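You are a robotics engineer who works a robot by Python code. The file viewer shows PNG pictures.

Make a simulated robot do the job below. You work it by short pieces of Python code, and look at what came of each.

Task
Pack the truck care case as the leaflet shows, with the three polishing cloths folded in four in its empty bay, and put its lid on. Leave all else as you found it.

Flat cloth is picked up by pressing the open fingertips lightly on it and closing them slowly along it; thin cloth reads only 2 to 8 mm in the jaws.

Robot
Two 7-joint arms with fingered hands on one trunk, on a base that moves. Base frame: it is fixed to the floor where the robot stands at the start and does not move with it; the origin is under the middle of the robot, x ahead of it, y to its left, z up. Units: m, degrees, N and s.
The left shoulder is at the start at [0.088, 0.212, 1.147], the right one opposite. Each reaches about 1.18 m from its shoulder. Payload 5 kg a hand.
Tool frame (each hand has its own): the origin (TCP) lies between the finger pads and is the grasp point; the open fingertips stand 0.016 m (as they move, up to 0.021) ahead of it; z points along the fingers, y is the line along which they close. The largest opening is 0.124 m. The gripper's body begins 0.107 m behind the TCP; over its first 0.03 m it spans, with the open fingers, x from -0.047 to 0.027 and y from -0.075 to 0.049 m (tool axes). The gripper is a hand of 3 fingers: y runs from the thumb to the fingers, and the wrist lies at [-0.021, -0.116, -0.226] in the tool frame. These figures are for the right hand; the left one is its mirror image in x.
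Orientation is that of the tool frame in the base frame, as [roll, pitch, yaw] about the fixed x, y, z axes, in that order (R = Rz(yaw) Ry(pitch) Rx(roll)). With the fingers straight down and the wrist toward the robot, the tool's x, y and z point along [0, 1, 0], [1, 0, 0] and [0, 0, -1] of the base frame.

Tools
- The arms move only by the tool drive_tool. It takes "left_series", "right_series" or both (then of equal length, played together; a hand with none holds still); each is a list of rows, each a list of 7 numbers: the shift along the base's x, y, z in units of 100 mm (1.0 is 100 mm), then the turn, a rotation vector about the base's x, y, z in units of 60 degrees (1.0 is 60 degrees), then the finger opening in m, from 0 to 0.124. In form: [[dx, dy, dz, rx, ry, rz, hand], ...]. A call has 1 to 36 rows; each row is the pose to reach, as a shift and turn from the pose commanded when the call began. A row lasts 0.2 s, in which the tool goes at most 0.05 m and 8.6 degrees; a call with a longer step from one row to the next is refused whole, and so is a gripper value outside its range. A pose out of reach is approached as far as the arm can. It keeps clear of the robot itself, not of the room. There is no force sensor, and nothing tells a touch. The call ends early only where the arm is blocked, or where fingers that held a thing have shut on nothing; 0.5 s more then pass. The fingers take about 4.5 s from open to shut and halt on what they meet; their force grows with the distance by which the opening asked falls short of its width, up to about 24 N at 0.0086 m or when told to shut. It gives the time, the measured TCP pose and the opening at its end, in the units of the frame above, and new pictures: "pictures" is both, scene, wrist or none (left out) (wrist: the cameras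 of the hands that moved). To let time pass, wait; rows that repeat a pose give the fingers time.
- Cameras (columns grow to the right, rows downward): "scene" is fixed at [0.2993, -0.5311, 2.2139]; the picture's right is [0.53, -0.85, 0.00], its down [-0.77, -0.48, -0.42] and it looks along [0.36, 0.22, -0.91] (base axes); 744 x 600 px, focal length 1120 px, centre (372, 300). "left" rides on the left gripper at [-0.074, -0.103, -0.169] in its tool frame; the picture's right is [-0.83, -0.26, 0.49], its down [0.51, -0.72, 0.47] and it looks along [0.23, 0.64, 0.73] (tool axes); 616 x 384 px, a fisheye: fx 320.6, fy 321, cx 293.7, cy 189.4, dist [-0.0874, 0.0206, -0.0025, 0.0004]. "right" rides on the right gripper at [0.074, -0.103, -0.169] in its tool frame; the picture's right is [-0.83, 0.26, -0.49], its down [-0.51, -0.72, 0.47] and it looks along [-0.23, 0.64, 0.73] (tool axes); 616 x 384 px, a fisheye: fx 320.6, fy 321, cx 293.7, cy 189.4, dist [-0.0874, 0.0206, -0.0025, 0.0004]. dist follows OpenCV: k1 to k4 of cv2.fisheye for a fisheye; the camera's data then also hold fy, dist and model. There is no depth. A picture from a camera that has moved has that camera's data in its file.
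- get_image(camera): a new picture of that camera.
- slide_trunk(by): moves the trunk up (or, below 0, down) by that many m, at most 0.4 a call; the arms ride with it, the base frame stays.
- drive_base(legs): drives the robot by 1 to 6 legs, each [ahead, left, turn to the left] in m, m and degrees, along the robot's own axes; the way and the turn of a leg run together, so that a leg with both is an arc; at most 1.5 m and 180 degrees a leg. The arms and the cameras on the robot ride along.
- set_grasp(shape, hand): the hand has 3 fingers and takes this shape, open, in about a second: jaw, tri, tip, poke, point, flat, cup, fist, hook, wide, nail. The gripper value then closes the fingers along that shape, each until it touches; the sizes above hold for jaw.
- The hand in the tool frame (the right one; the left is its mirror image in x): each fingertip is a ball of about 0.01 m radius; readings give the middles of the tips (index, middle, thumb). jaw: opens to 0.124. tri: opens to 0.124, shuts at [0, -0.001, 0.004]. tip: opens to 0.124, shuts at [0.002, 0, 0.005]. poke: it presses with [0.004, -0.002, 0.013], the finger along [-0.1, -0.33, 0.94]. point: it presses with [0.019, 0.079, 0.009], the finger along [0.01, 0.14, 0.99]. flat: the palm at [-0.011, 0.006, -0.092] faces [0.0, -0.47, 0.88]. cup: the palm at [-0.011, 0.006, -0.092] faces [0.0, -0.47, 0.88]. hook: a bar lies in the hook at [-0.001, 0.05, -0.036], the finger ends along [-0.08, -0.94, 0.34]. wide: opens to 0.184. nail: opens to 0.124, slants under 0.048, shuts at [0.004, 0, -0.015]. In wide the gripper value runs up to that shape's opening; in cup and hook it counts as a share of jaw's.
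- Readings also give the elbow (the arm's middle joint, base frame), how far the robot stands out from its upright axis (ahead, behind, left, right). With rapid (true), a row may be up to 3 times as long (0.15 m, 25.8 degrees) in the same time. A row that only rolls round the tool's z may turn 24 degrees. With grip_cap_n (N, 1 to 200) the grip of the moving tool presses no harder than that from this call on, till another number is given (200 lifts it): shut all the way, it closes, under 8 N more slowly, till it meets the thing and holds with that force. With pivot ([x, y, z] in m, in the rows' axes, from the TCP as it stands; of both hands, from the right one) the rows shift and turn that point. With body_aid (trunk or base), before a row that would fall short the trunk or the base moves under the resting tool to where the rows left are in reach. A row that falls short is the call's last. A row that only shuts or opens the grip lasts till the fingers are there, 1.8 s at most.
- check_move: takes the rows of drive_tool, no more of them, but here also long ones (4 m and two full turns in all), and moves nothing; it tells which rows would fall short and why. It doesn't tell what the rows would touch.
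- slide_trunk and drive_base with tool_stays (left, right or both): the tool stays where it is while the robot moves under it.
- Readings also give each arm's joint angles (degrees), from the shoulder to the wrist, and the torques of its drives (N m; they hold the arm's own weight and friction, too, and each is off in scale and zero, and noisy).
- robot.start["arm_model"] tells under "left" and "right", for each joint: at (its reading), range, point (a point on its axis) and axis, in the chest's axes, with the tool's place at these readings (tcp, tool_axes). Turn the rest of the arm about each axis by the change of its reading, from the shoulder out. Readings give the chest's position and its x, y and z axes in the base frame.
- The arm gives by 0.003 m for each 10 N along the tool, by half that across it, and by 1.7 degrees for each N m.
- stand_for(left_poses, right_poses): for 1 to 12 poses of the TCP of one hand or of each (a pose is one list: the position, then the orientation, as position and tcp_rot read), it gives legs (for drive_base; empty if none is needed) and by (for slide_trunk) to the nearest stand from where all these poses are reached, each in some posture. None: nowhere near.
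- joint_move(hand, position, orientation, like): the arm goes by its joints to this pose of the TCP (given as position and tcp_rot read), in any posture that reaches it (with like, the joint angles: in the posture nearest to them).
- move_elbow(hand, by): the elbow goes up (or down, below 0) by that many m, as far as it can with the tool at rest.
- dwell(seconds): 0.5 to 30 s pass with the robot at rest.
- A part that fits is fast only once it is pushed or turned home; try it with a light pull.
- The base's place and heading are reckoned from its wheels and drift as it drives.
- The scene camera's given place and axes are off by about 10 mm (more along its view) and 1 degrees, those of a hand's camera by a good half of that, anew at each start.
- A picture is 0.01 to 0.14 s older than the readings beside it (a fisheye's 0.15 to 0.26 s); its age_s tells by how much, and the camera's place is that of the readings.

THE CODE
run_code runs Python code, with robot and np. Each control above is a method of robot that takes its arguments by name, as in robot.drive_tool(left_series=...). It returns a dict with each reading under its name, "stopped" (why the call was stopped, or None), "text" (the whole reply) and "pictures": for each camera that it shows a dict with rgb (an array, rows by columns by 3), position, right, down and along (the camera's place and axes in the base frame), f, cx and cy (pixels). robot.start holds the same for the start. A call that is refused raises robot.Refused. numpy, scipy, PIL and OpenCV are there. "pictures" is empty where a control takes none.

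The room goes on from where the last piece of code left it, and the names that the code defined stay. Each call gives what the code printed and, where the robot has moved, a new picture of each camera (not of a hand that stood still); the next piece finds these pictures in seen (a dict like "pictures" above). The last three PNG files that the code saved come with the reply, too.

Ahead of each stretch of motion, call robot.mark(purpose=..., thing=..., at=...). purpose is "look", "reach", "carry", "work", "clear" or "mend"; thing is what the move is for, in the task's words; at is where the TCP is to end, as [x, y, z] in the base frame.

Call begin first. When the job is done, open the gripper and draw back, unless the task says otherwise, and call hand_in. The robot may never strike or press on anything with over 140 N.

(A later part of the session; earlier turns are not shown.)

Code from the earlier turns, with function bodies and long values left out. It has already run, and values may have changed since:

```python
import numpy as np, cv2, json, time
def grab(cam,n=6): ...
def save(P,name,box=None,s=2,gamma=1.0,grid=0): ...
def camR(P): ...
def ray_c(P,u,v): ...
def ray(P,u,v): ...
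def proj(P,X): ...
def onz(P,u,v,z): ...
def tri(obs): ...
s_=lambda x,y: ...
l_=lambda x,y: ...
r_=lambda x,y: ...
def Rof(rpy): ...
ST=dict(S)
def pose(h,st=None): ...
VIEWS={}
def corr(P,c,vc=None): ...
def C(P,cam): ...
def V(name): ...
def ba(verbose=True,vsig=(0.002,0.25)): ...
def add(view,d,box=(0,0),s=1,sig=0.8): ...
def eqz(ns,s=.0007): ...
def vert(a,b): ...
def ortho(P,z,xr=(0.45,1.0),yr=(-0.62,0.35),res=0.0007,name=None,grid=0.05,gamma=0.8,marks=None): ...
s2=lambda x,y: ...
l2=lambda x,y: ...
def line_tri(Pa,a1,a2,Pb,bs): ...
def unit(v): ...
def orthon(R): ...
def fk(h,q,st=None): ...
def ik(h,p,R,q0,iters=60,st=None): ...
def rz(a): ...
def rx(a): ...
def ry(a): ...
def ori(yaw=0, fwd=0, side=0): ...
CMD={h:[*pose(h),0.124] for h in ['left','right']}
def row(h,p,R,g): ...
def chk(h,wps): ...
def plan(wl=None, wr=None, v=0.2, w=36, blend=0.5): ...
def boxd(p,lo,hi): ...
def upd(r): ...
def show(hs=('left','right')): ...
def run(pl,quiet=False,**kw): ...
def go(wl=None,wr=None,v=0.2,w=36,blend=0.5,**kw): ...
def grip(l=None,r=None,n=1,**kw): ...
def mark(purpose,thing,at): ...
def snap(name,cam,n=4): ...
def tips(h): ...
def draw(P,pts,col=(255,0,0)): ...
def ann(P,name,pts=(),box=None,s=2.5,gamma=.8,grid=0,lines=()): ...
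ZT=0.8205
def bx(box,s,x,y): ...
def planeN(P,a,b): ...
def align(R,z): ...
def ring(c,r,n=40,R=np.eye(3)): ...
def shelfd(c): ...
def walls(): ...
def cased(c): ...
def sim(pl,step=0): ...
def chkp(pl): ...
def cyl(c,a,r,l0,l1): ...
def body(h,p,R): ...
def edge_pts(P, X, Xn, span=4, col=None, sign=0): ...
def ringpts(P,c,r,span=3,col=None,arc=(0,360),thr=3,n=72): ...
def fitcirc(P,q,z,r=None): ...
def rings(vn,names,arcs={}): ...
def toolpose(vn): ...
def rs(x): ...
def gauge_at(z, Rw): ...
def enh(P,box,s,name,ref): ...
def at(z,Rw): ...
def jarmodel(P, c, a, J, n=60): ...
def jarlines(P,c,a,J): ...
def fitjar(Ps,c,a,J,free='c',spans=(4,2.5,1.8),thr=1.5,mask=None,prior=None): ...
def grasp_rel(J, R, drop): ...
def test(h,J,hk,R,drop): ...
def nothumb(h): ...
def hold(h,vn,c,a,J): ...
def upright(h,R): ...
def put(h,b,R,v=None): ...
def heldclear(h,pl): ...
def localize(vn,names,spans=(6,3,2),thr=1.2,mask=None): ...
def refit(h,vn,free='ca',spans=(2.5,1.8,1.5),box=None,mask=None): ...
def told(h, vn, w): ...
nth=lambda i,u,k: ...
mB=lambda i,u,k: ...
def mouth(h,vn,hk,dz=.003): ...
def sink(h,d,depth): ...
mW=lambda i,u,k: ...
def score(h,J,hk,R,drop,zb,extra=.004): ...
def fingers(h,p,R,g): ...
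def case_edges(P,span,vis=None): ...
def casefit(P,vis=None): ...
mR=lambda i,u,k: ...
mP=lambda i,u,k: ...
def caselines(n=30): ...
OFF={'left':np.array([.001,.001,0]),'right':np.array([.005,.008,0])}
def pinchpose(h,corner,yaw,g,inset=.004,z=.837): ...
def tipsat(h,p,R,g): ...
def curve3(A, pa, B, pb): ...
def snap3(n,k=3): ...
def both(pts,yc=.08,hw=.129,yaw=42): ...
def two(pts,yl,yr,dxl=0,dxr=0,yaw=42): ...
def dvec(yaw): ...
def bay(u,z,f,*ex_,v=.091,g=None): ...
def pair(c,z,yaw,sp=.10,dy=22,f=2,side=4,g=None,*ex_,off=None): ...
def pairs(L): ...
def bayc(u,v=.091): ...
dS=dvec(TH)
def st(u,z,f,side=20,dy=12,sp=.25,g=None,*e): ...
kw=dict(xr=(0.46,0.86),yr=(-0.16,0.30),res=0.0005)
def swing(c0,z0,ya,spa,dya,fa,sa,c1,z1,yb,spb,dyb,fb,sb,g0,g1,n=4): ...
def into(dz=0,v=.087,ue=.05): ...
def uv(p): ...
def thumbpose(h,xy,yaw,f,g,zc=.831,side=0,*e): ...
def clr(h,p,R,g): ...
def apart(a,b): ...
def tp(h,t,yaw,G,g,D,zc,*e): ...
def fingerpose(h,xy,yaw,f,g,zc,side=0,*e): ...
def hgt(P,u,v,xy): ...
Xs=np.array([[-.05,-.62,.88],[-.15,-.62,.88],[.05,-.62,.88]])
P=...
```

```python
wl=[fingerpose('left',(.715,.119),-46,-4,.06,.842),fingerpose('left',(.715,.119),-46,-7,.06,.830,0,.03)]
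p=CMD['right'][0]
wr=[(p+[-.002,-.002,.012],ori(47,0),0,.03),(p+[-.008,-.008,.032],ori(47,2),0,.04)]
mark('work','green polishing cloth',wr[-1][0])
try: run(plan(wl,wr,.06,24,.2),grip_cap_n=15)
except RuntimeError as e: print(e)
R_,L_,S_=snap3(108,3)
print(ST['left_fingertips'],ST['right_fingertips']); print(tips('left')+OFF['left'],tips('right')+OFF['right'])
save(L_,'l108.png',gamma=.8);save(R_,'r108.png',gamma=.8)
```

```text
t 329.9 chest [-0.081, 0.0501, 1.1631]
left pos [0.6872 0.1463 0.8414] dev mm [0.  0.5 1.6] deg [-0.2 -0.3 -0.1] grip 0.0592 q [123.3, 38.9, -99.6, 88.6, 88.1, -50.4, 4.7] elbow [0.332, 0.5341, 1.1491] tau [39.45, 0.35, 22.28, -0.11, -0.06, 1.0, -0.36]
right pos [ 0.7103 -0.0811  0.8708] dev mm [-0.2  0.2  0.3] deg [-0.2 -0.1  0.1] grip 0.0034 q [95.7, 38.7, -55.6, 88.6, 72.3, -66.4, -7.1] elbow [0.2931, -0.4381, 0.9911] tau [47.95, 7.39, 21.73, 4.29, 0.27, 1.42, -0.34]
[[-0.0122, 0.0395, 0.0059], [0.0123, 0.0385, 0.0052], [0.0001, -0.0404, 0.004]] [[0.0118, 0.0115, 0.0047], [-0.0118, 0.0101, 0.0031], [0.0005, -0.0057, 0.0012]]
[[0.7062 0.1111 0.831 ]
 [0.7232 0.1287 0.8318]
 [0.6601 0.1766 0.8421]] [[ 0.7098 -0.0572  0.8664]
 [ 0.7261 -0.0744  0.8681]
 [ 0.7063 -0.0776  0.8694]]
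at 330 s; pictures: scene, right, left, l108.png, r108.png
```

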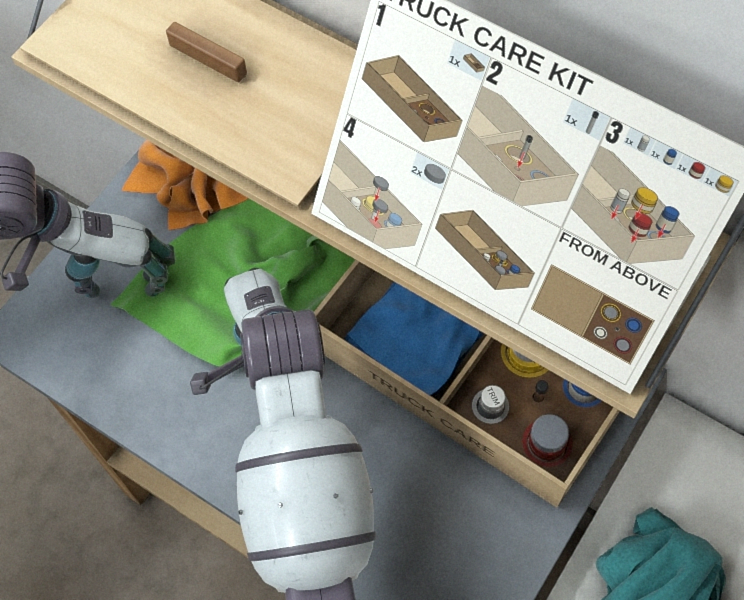

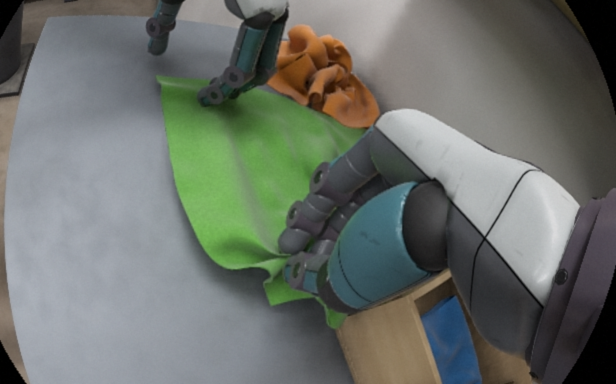

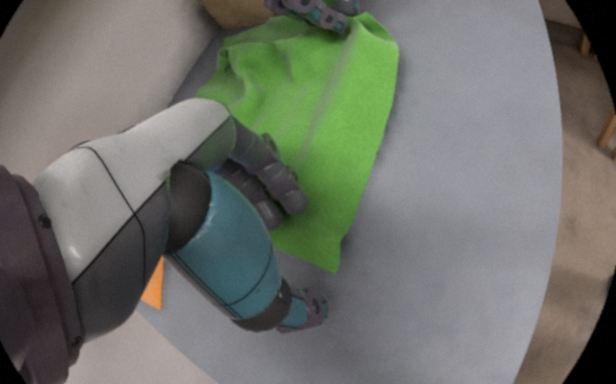

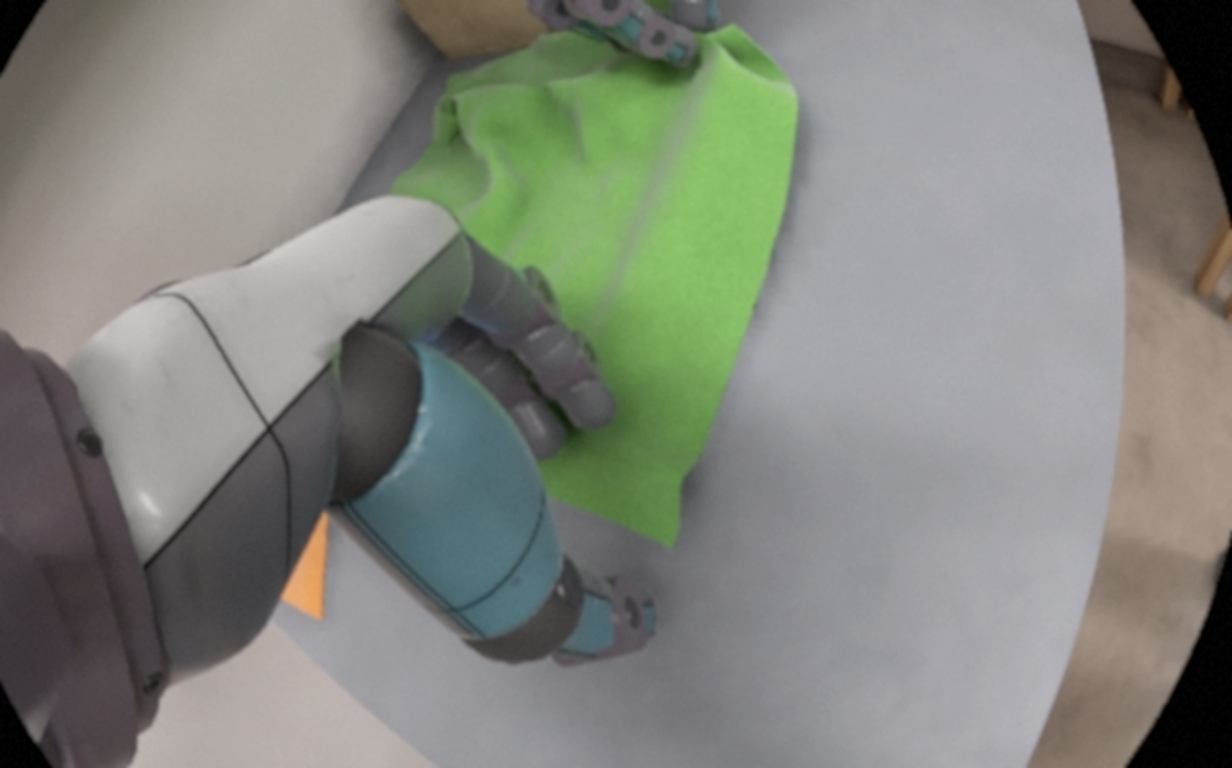

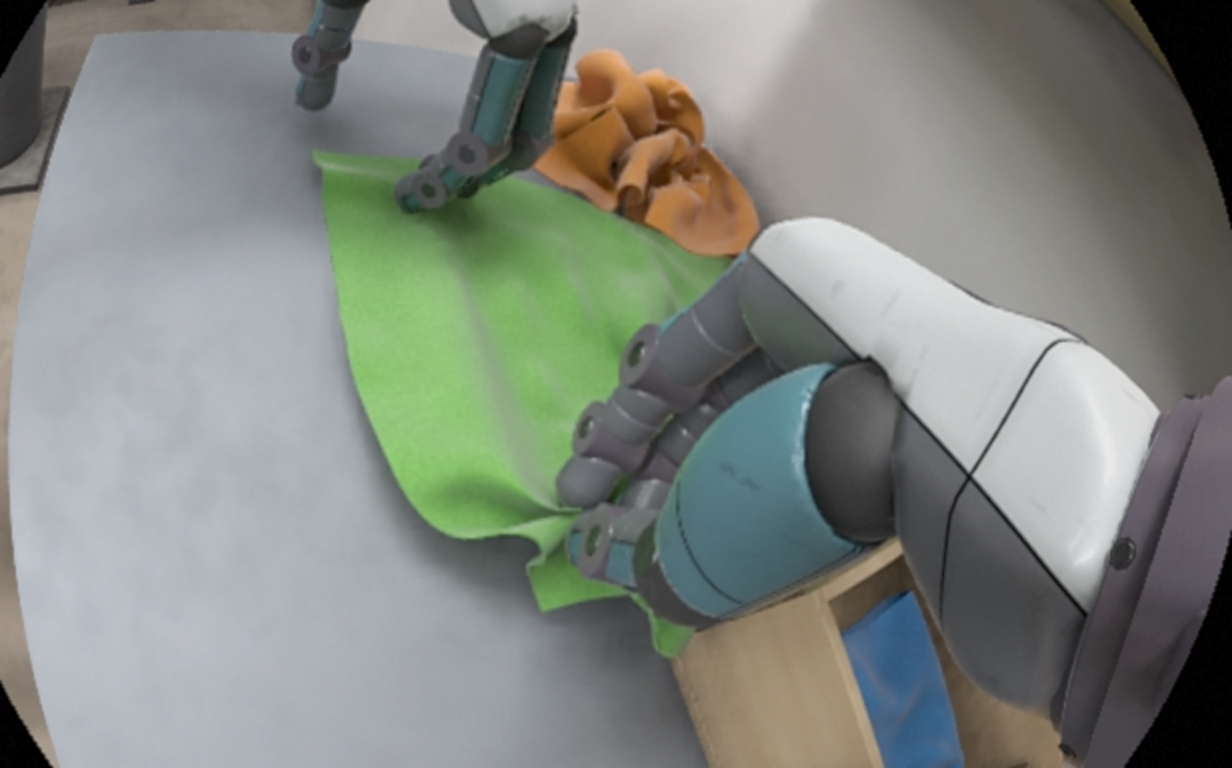

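```python
yL=.14
wl=[fingerpose('left',(.62,.127),-45,-7,.064,.830,0,.09),fingerpose('left',(.526,yL),-45,-5,.066,.830,0,.09),fingerpose('left',(.522,yL),-45,24,.066,.831),fingerpose('left',(.521,yL),-45,52,.066,.832)]
wr=[(np.array([.62,-.068,.862]),ori(45,2),0,.09),(np.array([.535,-.052,.858]),ori(45,2),0,.09),(np.array([.532,-.052,.858]),ori(45,2),0),(np.array([.532,-.052,.858]),ori(45,2),0)]
pl=plan(wl,wr,.1,30,.3); sim(pl,4)
mark('work','green polishing cloth',wl[-1][0]); run(pl)
R_,L_,S_=snap3(109,3)
print(tips('left')+OFF['left'])
save(L_,'l109.png',gamma=.8);save(R_,'r109.png',gamma=.8)
```

```text
left 0 [0.681 0.146 0.84 ] [ 123.   39. -100.   90.   88.  -51.    6.] elbow [0.33 0.54 1.15] wrist [0.636 0.224 1.078] shelf 0.095 case 0.227 fing 0.213
left 4 [0.612 0.153 0.84 ] [ 125.   45. -102.  102.   82.  -50.   15.] elbow [0.3  0.58 1.16] wrist [0.566 0.23  1.078] shelf 0.157 case 0.253 fing 0.238
left 8 [0.542 0.162 0.839] [ 125.   51. -103.  114.   75.  -50.   23.] elbow [0.26 0.61 1.16] wrist [0.492 0.242 1.076] shelf 0.227 case 0.295 fing 0.281
left 12 [0.494 0.168 0.833] [ 122.   59. -103.  124.   62.  -43.   31.] elbow [0.21 0.66 1.14] wrist [0.419 0.274 1.052] shelf 0.304 case 0.342 fing 0.322
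left 16 [0.493 0.167 0.817] [101.  68. -92. 128.  23. -21.  52.] elbow [0.13 0.69 1.07] wrist [0.363 0.327 0.966] shelf 0.353 case 0.377 fing 0.333
left 20 [0.498 0.161 0.803] [ 46.  59. -40. 123. -26.  -3.  77.] elbow [0.02 0.66 0.9 ] wrist [0.339 0.351 0.859] shelf 0.373 case 0.401 fing 0.337
left 21 [0.499 0.16  0.802] [ 42.  56. -36. 122. -27.  -1.  77.] elbow [0.01 0.65 0.88] wrist [0.338 0.351 0.849] shelf 0.375 case 0.402 fing 0.337
left 22 rows; clear shelf 0.095 case 0.227 fingers-case 0.213 table 0.032; ik err 0.0001; max dq 16 [ 42.  56. -36. 122. -27.  -1.  77.]
right 0 [ 0.705 -0.08   0.87 ] [ 95.  39. -55.  90.  72. -66.  -6.] elbow [ 0.29 -0.44  0.99] wrist [ 0.636 -0.185  1.091] shelf 0.079 case 0.050 fing 0.041
right 4 [ 0.64  -0.071  0.864] [ 92.  44. -56. 102.  68. -66.   3.] elbow [ 0.26 -0.47  0.98] wrist [ 0.569 -0.174  1.085] shelf 0.142 case 0.090 fing 0.087
right 8 [ 0.576 -0.06   0.86 ] [ 89.  48. -56. 112.  65. -67.  11.] elbow [ 0.23 -0.5   0.98] wrist [ 0.504 -0.162  1.081] shelf 0.204 case 0.146 fing 0.144
right 12 [ 0.534 -0.052  0.858] [ 87.  50. -56. 119.  63. -67.  15.] elbow [ 0.22 -0.51  0.98] wrist [ 0.462 -0.155  1.079] shelf 0.245 case 0.187 fing 0.184
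right 16 [ 0.532 -0.052  0.858] [ 87.  50. -56. 119.  63. -67.  16.] elbow [ 0.22 -0.51  0.98] wrist [ 0.46  -0.155  1.079] shelf 0.247 case 0.189 fing 0.186
right 20 [ 0.532 -0.052  0.858] [ 87.  50. -56. 119.  63. -67.  16.] elbow [ 0.22 -0.51  0.98] wrist [ 0.46  -0.155  1.079] shelf 0.247 case 0.189 fing 0.186
right 21 [ 0.532 -0.052  0.858] [ 87.  50. -56. 119.  63. -67.  16.] elbow [ 0.22 -0.51  0.98] wrist [ 0.46  -0.155  1.079] shelf 0.247 case 0.189 fing 0.186
right 22 rows; clear shelf 0.079 case 0.050 fingers-case 0.041 table 0.093; ik err 0.0002; max dq 3 [ 87.  50. -56. 119.  63. -67.  16.]
 hands apart: min 0.117 at row 10, end 0.143
t 335.1 chest [-0.0809, 0.0505, 1.164]
left pos [0.4985 0.1613 0.8022] dev mm [-0.2  1.   0.6] deg [-0.1  0.1  0. ] grip 0.0647 q [41.8, 56.5, -35.8, 121.8, -25.3, -0.8, 74.8] elbow [0.0099, 0.649, 0.88] tau [18.08, 26.77, 18.6, 11.54, -0.02, 0.67, -0.25]
right pos [ 0.5324 -0.0515  0.8584] dev mm [0.4 0.5 0.4] deg [-0.   0.1  0.2] grip 0.0034 q [87.5, 50.0, -56.4, 118.9, 63.0, -66.9, 15.5] elbow [0.216, -0.509, 0.9791] tau [37.43, 10.36, 20.77, 3.61, -0.25, 1.54, -0.22]
[[0.5122 0.1325 0.8319]
 [0.5292 0.1492 0.8337]
 [0.4831 0.1786 0.7659]]
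at 335 s; pictures: scene, right, left, l109.png, r109.png
```

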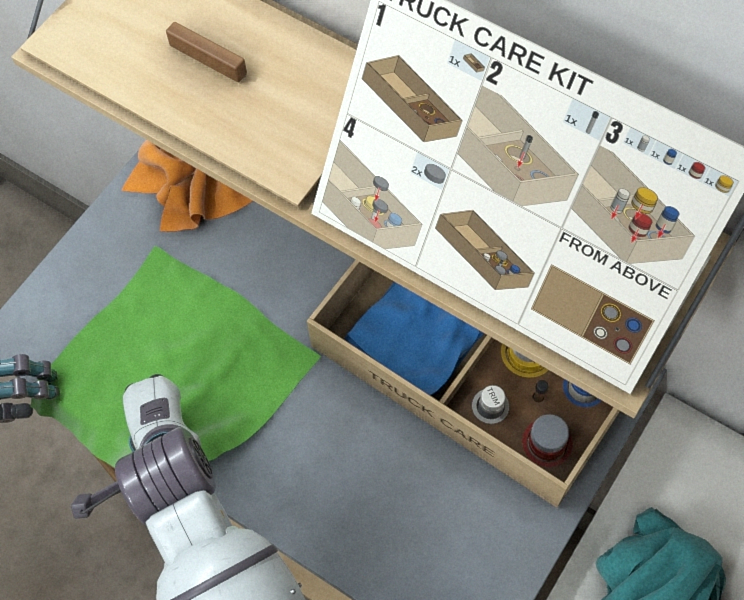

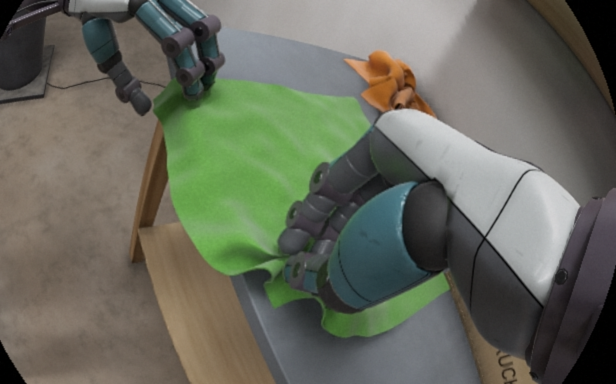

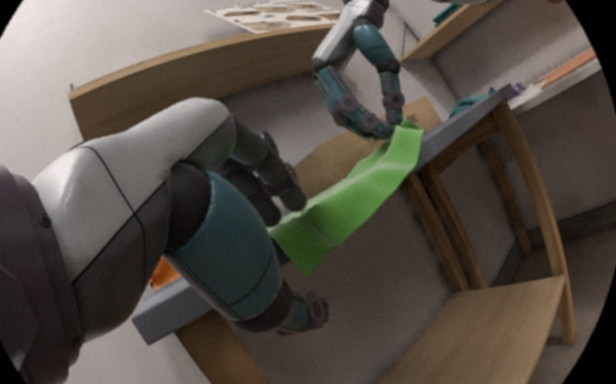

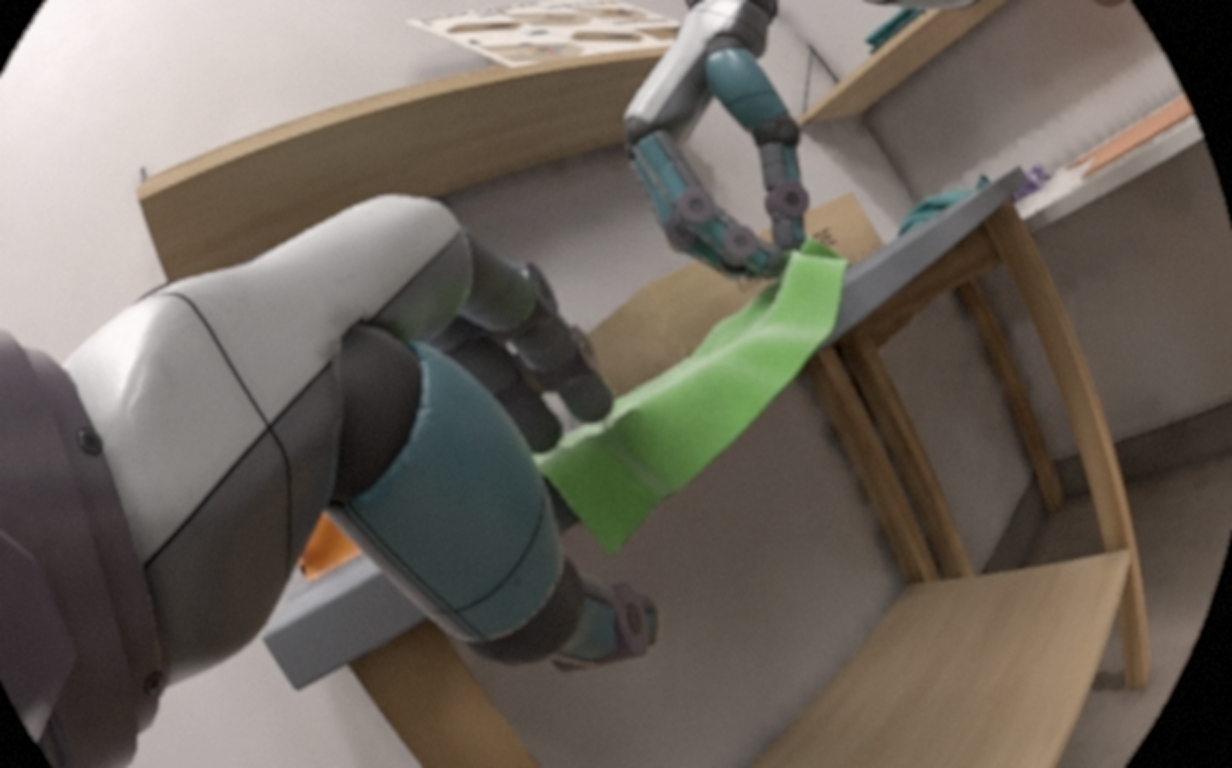

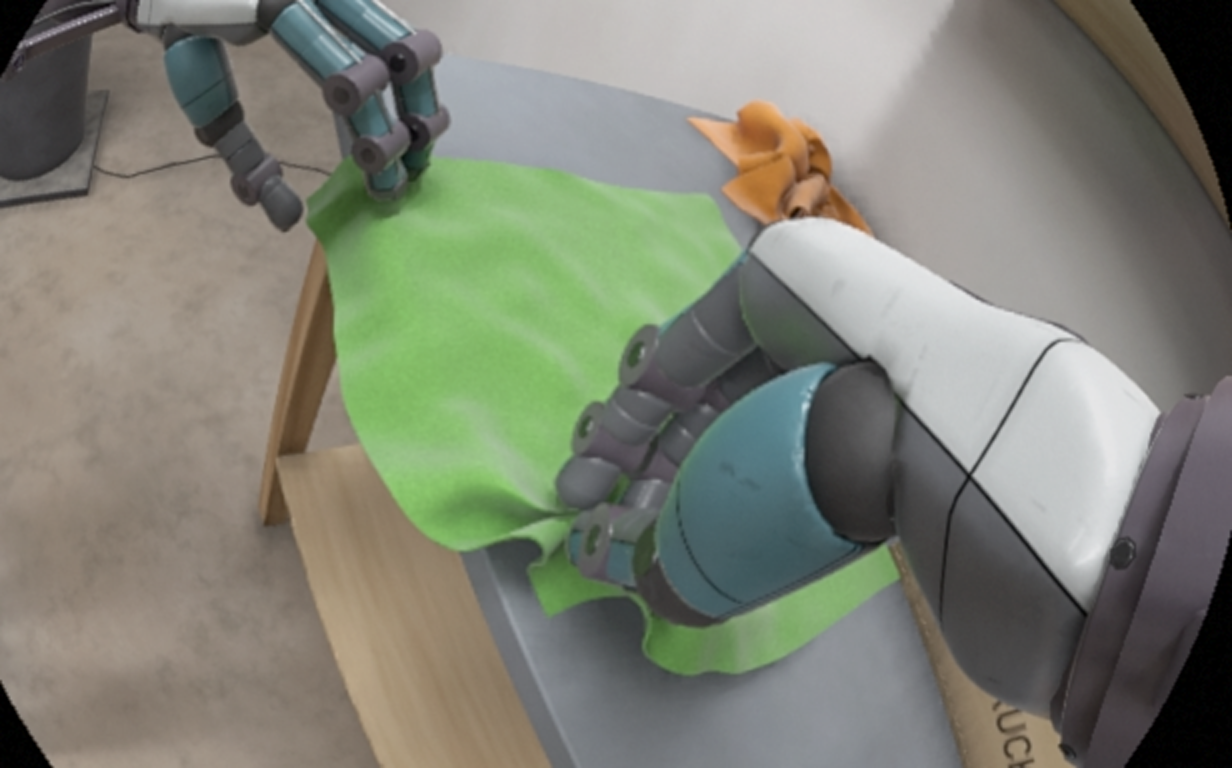

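```python
print(tri([(L_,307,275.5),(R_,153,101)])); print(tri([(L_,267,227),(R_,175,78)])); print(tri([(L_,332,247),(R_,162,125)]))
save(R_,'r109.png',(70,0,250,150),7,gamma=.9)
ortho(S_,.823,name='o1.png',**kw)
p,R=pose('left'); X=tri([(L_,307,275.5),(R_,153,101)])[0]; print(R.T@(X-p-OFF['left']))
```

```text
(array([0.4915, 0.166 , 0.7864]), [array([-0.4, -0.1]), array([-0.1,  0.2])])
(array([0.5069, 0.164 , 0.825 ]), [array([3.7, 1.4]), array([ 1. , -2.6])])
(array([0.4963, 0.1327, 0.7893]), [array([3.4, 0.7]), array([ 1.2, -2.3])])
[-0.003  -0.0175  0.0032]
at 335 s; pictures: r109.png, o1.png
```

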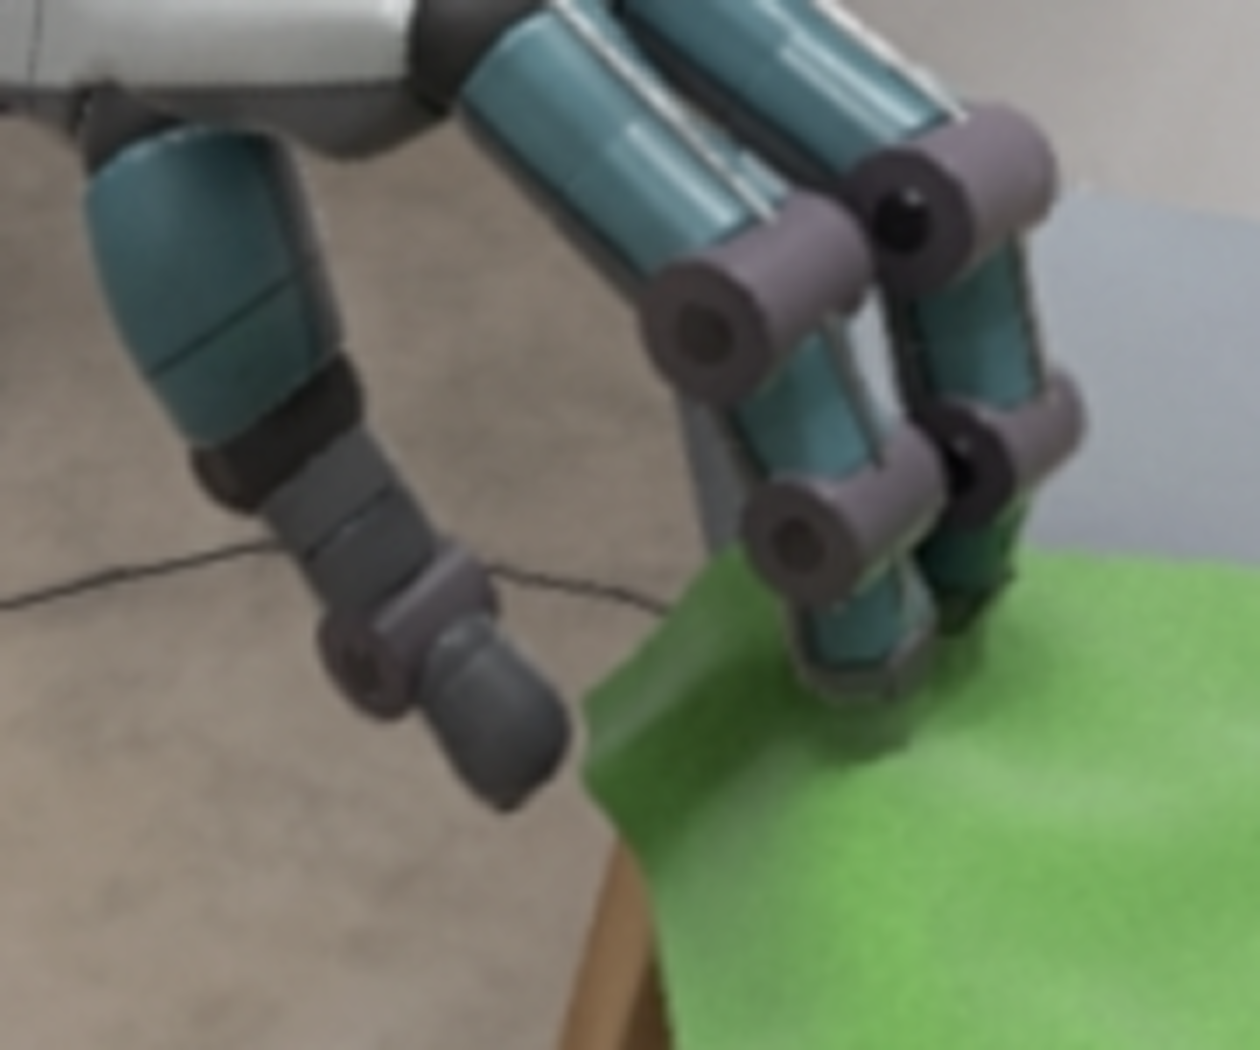

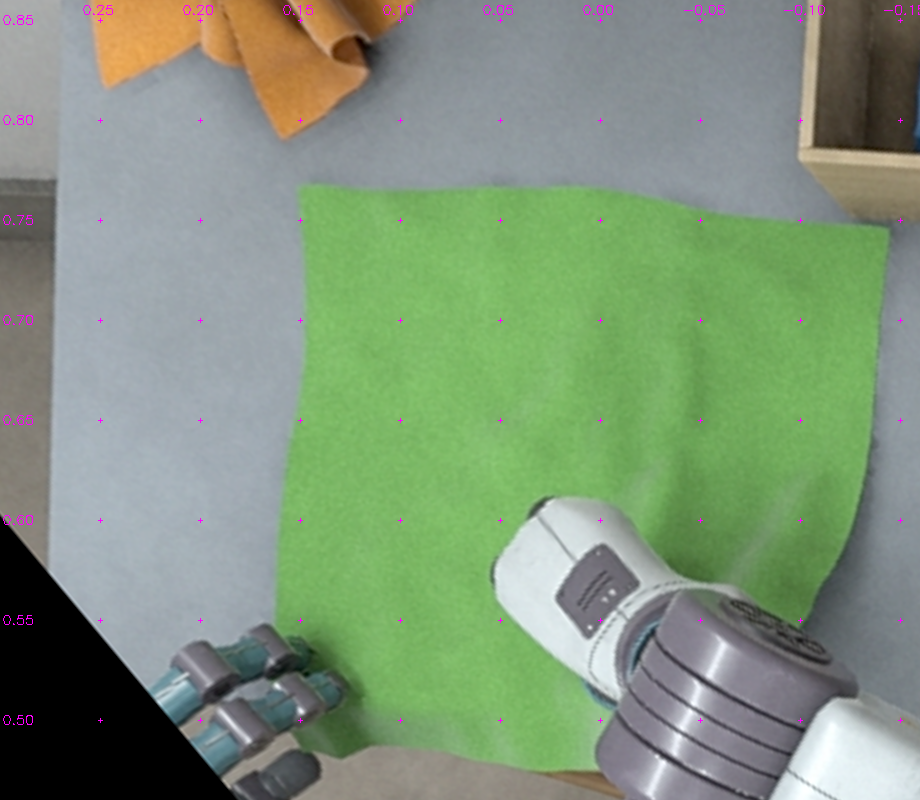

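```python
print(hgt(L_,131,318.5,(.511,.275)),hgt(L_,149,344,(.511,.275)), hgt(L_,510,84,(.492,-.545)),hgt(L_,512.5,90,(.492,-.545)))
def th(h,p,yaw,f,g,*e): return thumbpose(h,p[:2],yaw,f,g,p[2],0,*e)
wl=[th('left',(.505,.151,.760),-45,66,.063,.05),th('left',(.502,.148,.776),-45,66,.046,.05,.7),th('left',(.491,.147,.795),-45,66,.025,.05,.85),th('left',(.490,.146,.8175),-45,66,0,.05,1.0),th('left',(.490,.146,.8175),-45,66,0,.05,.4)]
pl=plan(wl,None,.1,30,.2); sim(pl,3)
for p,R,g in pl['left']:
    cf,rf=fingers('left',p+OFF['left'],R,g); d=boxd(cf,(.508,-.55,.792),(1,.28,ZT))-rf; print(round(g,3),cf[8].round(3),'thumb %.4f fingers %.4f'%(d[8:].min(),d[:8].min()))
```

```text
[0.51  0.28  0.819] [0.511 0.279 0.799] [ 0.497 -0.544  0.816] [ 0.499 -0.543  0.8  ]
left 0 [0.5   0.158 0.801] [ 40.  54. -34. 121. -26.   1.  74.] elbow [0.   0.64 0.86] wrist [0.339 0.35  0.843] shelf 0.375 case 0.402 fing 0.336
left 3 [0.509 0.146 0.8  ] [ 33.  43. -24. 117. -29.  11.  69.] elbow [-0.03  0.58  0.79] wrist [0.345 0.34  0.803] shelf 0.375 case 0.396 fing 0.326
left 6 [0.511 0.14  0.804] [ 31.  38. -21. 115. -29.  15.  66.] elbow [-0.04  0.55  0.77] wrist [0.347 0.334 0.79 ] shelf 0.377 case 0.394 fing 0.325
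left 9 [0.505 0.14  0.811] [ 30.  39. -20. 117. -29.  14.  67.] elbow [-0.04  0.55  0.77] wrist [0.341 0.334 0.797] shelf 0.379 case 0.398 fing 0.333
left 12 [0.495 0.142 0.817] [ 29.  39. -20. 119. -29.  13.  67.] elbow [-0.05  0.56  0.77] wrist [0.331 0.336 0.803] shelf 0.384 case 0.406 fing 0.343
left 15 [0.492 0.143 0.823] [ 29.  40. -20. 120. -29.  13.  67.] elbow [-0.05  0.56  0.78] wrist [0.328 0.337 0.809] shelf 0.384 case 0.409 fing 0.350
left 18 [0.489 0.145 0.829] [ 29.  41. -19. 120. -29.  12.  67.] elbow [-0.05  0.56  0.78] wrist [0.326 0.339 0.815] shelf 0.382 case 0.412 fing 0.354
left 20 [0.489 0.145 0.829] [ 29.  41. -19. 120. -29.  12.  67.] elbow [-0.05  0.56  0.78] wrist [0.326 0.339 0.815] shelf 0.382 case 0.412 fing 0.354
left 21 rows; clear shelf 0.375 case 0.393 fingers-case 0.323 table 0.018; ik err 0.0001; max dq 4 [ 29.  41. -19. 120. -29.  12.  67.]
 hands apart: min 0.131 at row 4, end 0.149
0.065 [0.486 0.175 0.765] thumb 0.0239 fingers 0.0023
0.065 [0.49  0.169 0.764] thumb 0.0221 fingers 0.0032
0.064 [0.495 0.164 0.763] thumb 0.0209 fingers 0.0039
0.064 [0.499 0.158 0.762] thumb 0.0200 fingers 0.0046
0.062 [0.504 0.152 0.762] thumb 0.0182 fingers 0.0048
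0.057 [0.505 0.15  0.765] thumb 0.0152 fingers 0.0044
0.053 [0.504 0.149 0.77 ] thumb 0.0118 fingers 0.0046
0.048 [0.503 0.148 0.774] thumb 0.0076 fingers 0.0047
0.043 [0.502 0.147 0.778] thumb 0.0038 fingers 0.0048
0.038 [0.5   0.147 0.783] thumb 0.0013 fingers 0.0047
0.034 [0.497 0.147 0.787] thumb 0.0007 fingers 0.0047
0.029 [0.495 0.147 0.791] thumb 0.0021 fingers 0.0047
0.024 [0.492 0.146 0.796] thumb 0.0046 fingers 0.0046
0.019 [0.491 0.146 0.8  ] thumb 0.0055 fingers 0.0045
0.014 [0.491 0.146 0.804] thumb 0.0057 fingers 0.0045
0.009 [0.491 0.146 0.809] thumb 0.0059 fingers 0.0044
0.005 [0.491 0.146 0.813] thumb 0.0061 fingers 0.0044
0.0 [0.491 0.145 0.817] thumb 0.0063 fingers 0.0046
0.0 [0.49  0.146 0.818] thumb 0.0067 fingers 0.0056
0.0 [0.49  0.146 0.818] thumb 0.0067 fingers 0.0056
0 [0.49  0.146 0.818] thumb 0.0067 fingers 0.0056
at 335 s; pictures: none, as the robot has not moved
```

```python
mark('reach','green polishing cloth',wl[-1][0]); run(pl,grip_cap_n=15)
R_,L_,S_=snap3(110,3)
print(ST['left_fingertips'])
save(L_,'l110.png',gamma=.8);save(R_,'r110.png',(70,0,330,200),5,gamma=.8)
```

```text
t 339.7 chest [-0.0808, 0.0505, 1.1635]
left pos [0.4894 0.1451 0.8289] dev mm [-0.   0.5  0.2] deg [ 0.1  0.3 -0.3] grip 0.0 q [28.8, 40.4, -18.7, 120.3, -33.0, 12.6, 71.9] elbow [-0.0548, 0.5631, 0.779] tau [14.01, 20.1, 14.77, 14.04, 0.42, 0.89, -0.21]
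[[-0.013, 0.0062, 0.0062], [0.0123, 0.0049, 0.0057], [-0.0001, -0.0084, 0.0053]]
at 340 s; pictures: scene, left, l110.png, r110.png
```

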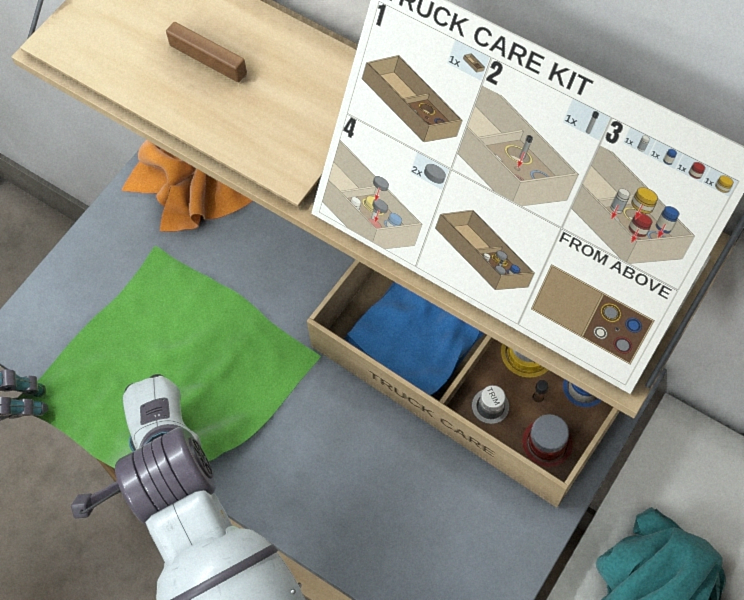

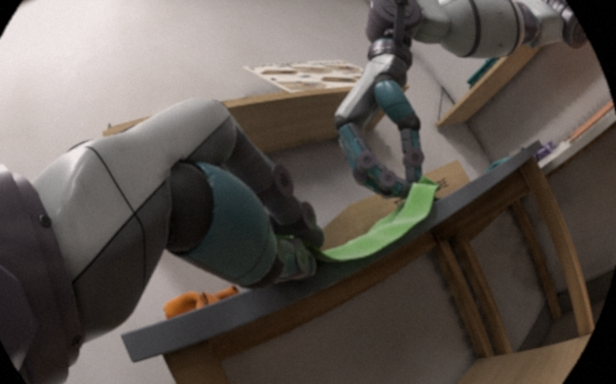

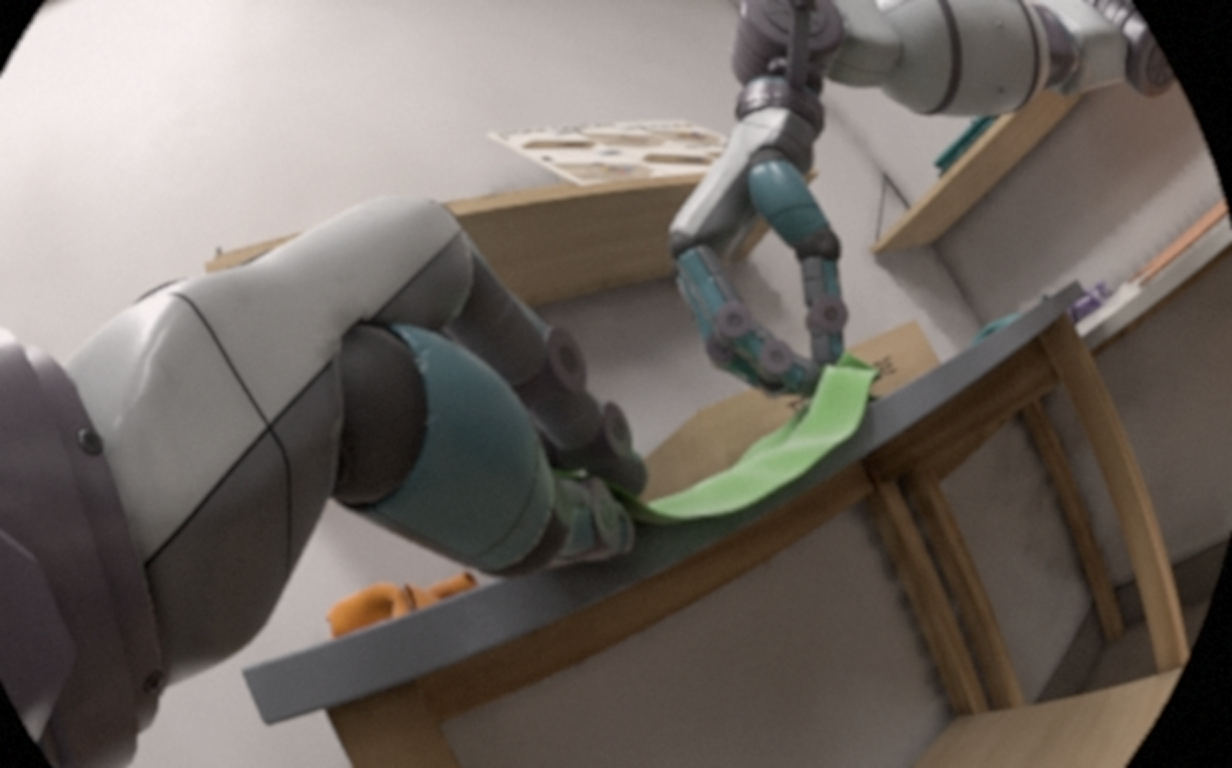

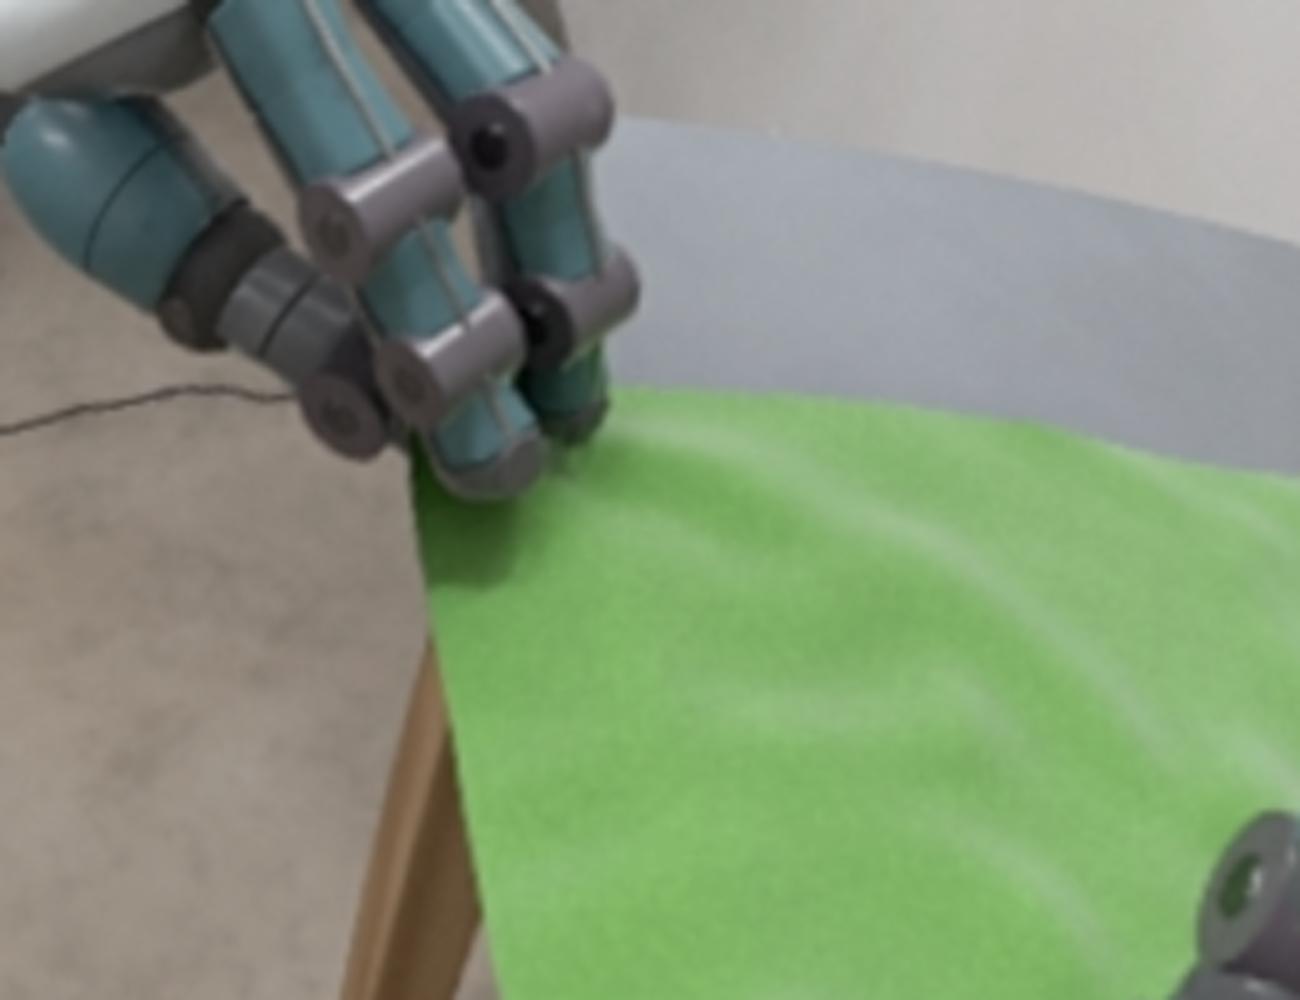

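```python
cS=np.array([.648,.035,0]); 
def hh(c,TH,zL,zR,fL,fR,*e,wl_=.1225,wr_=-.0875,sL=-25,dyL=20,dyR=42,uL=0,uR=0):
    n=dvec(TH+90); d=dvec(TH); c=np.r_[c[0],c[1],0]
    return (c+n*wl_+d*uL+[0,0,zL]-OFF['left'],ori(TH-dyL,fL,sL),None)+e,(c+n*wr_+d*uR+[0,0,zR]-OFF['right'],ori(TH+dyR,fR,0),None)+e
Lup=[hh((.50,.04),0,.885,.89,52,2,wl_=.11,sL=-6,dyL=40,uL=-.012,uR=.025),hh((.495,.06),0,.99,.965,25,2,sL=-18,dyL=28),hh((.47,.085),0,1.085,1.055,6,2),hh((.452,.095),0,1.115,1.085,2,2)]
Ldr=[hh((.455,.10),-3,1.02,.99,2,2),hh((.545,.10),-20,1.0,.97,8,5),hh((.625,.052),-33,.975,.945,20,9),hh(cS+dS*.085,-35,.955,.925,30,12)]
wl,wr=pairs(Lup+Ldr); pl=plan(wl,wr,.16,34,.4); sim(pl,4)
```

```text
left 0 [0.489 0.145 0.835] [ 30.  43. -20. 122. -33.  10.  74.] elbow [-0.05  0.58  0.79] wrist [0.325 0.339 0.828] shelf 0.376 case 0.411 fing 0.354
left 4 [0.49  0.163 0.929] [ 87.  73. -71. 133.   7. -17.  77.] elbow [0.09 0.71 1.06] wrist [0.338 0.347 1.016] shelf 0.293 case 0.410 fing 0.365
left 8 [0.483 0.193 1.032] [127.  74. -89. 131.  76. -38.  47.] elbow [0.11 0.71 1.17] wrist [0.371 0.355 1.193] shelf 0.235 case 0.449 fing 0.410
left 12 [0.454 0.218 1.084] [134.  73. -86. 127.  96. -55.  44.] elbow [0.11 0.71 1.19] wrist [0.381 0.369 1.275] shelf 0.242 case 0.493 fing 0.462
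left 16 [0.52  0.218 1.011] [126.  68. -88. 117. 103. -46.  22.] elbow [0.15 0.69 1.17] wrist [0.466 0.385 1.195] shelf 0.194 case 0.426 fing 0.400
left 20 [0.634 0.186 0.988] [117.  55. -82.  94. 122. -48. -14.] elbow [0.24 0.63 1.13] wrist [0.607 0.38  1.151] shelf 0.107 case 0.354 fing 0.320
left 24 [0.737 0.121 0.965] [110.  39. -74.  71. 133. -52. -39.] elbow [0.32 0.54 1.07] wrist [0.72  0.34  1.094] shelf 0.048 case 0.284 fing 0.233
left 27 [0.787 0.086 0.955] [108.  30. -70.  59. 136. -54. -48.] elbow [0.35 0.47 1.05] wrist [0.767 0.313 1.066] shelf 0.047 case 0.254 fing 0.198
left 28 rows; clear shelf 0.043 case 0.254 fingers-case 0.198 table 0.057; ik err 0.0002; max dq 21 [108.  30. -70.  59. 136. -54. -48.]
right 0 [ 0.531 -0.052  0.862] [ 88.  50. -56. 119.  63. -67.  16.] elbow [ 0.22 -0.51  0.98] wrist [ 0.458 -0.154  1.083] shelf 0.248 case 0.190 fing 0.187
right 4 [ 0.512 -0.046  0.921] [ 92.  50. -54. 124.  64. -73.  23.] elbow [ 0.23 -0.51  1.  ] wrist [ 0.435 -0.145  1.143] shelf 0.246 case 0.226 fing 0.213
right 8 [ 0.484 -0.024  1.005] [ 99.  47. -52. 127.  70. -82.  29.] elbow [ 0.26 -0.49  1.04] wrist [ 0.406 -0.122  1.226] shelf 0.237 case 0.298 fing 0.272
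right 12 [0.451 0.002 1.054] [105.  44. -51. 130.  72. -88.  36.] elbow [ 0.29 -0.47  1.06] wrist [ 0.372 -0.095  1.275] shelf 0.255 case 0.359 fing 0.327
right 16 [0.481 0.008 0.981] [ 99.  43. -56. 130.  57. -86.  44.] elbow [ 0.28 -0.47  1.02] wrist [ 0.381 -0.077  1.199] shelf 0.248 case 0.298 fing 0.278
right 20 [ 0.544 -0.008  0.958] [ 97.  42. -58. 125.  45. -88.  54.] elbow [ 0.28 -0.46  1.01] wrist [ 0.413 -0.067  1.169] shelf 0.204 case 0.235 fing 0.211
right 24 [ 0.62  -0.059  0.935] [ 95.  44. -58. 118.  38. -82.  54.] elbow [ 0.27 -0.47  1.  ] wrist [ 0.47  -0.102  1.136] shelf 0.161 case 0.149 fing 0.117
right 27 [ 0.667 -0.093  0.925] [ 94.  45. -58. 112.  37. -76.  51.] elbow [ 0.26 -0.48  1.  ] wrist [ 0.511 -0.134  1.121] shelf 0.143 case 0.104 fing 0.061
right 28 rows; clear shelf 0.143 case 0.104 fingers-case 0.061 table 0.097; ik err 0.0001; max dq 4 [ 94.  45. -58. 112.  37. -76.  51.]
 hands apart: min 0.142 at row 16, end 0.151
at 340 s; pictures: none, as the robot has not moved
```

```python
print([j['range'] for j in robot.start['arm_model']['left']['joints']] if 'joints' in robot.start['arm_model']['left'] else robot.start['arm_model']['left'].keys())
wl,wr=pairs(Lup); pl=plan(wl,wr,.14,30,.4); chkp(pl)
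mark('work','green polishing cloth',wr[-1][0]); run(pl)
R_,L_,S_=snap3(111,3)
print(ST['left_fingertips'],ST['right_fingertips'])
save(L_,'l111.png',gamma=.8);save(R_,'r111.png',gamma=.8)
```

```text
dict_keys(['at', 'range', 'point', 'axis', 'slides', 'tcp', 'tool_axes'])
every row is in reach
left 
t 345.0 chest [-0.0808, 0.0505, 1.1635]
left pos [0.4508 0.2159 1.1155] dev mm [-0.2 -0.6  0.5] deg [-0.2 -0.4  0.2] grip 0.0 q [115.8, 70.1, -59.9, 127.3, 94.1, -65.1, 47.5] elbow [0.1308, 0.7009, 1.1471] tau [26.33, 3.32, 20.56, -5.55, -0.49, 1.38, -0.4]
right pos [0.4516 0.0008 1.0849] dev mm [-0.2  0.6 -0.1] deg [ 0.1  0.1 -0.1] grip 0.0034 q [107.1, 43.0, -49.1, 127.9, 75.4, -89.3, 34.8] elbow [0.2961, -0.4689, 1.076] tau [38.09, 4.3, 18.1, -2.94, -0.6, 1.11, -0.38]
[[-0.0135, 0.0059, 0.0056], [0.0138, 0.0056, 0.0062], [0.001, -0.0069, 0.0037]] [[0.0118, 0.0115, 0.0047], [-0.0118, 0.0101, 0.0031], [0.0005, -0.0057, 0.0012]]
at 346 s; pictures: scene, right, left, l111.png, r111.png
```

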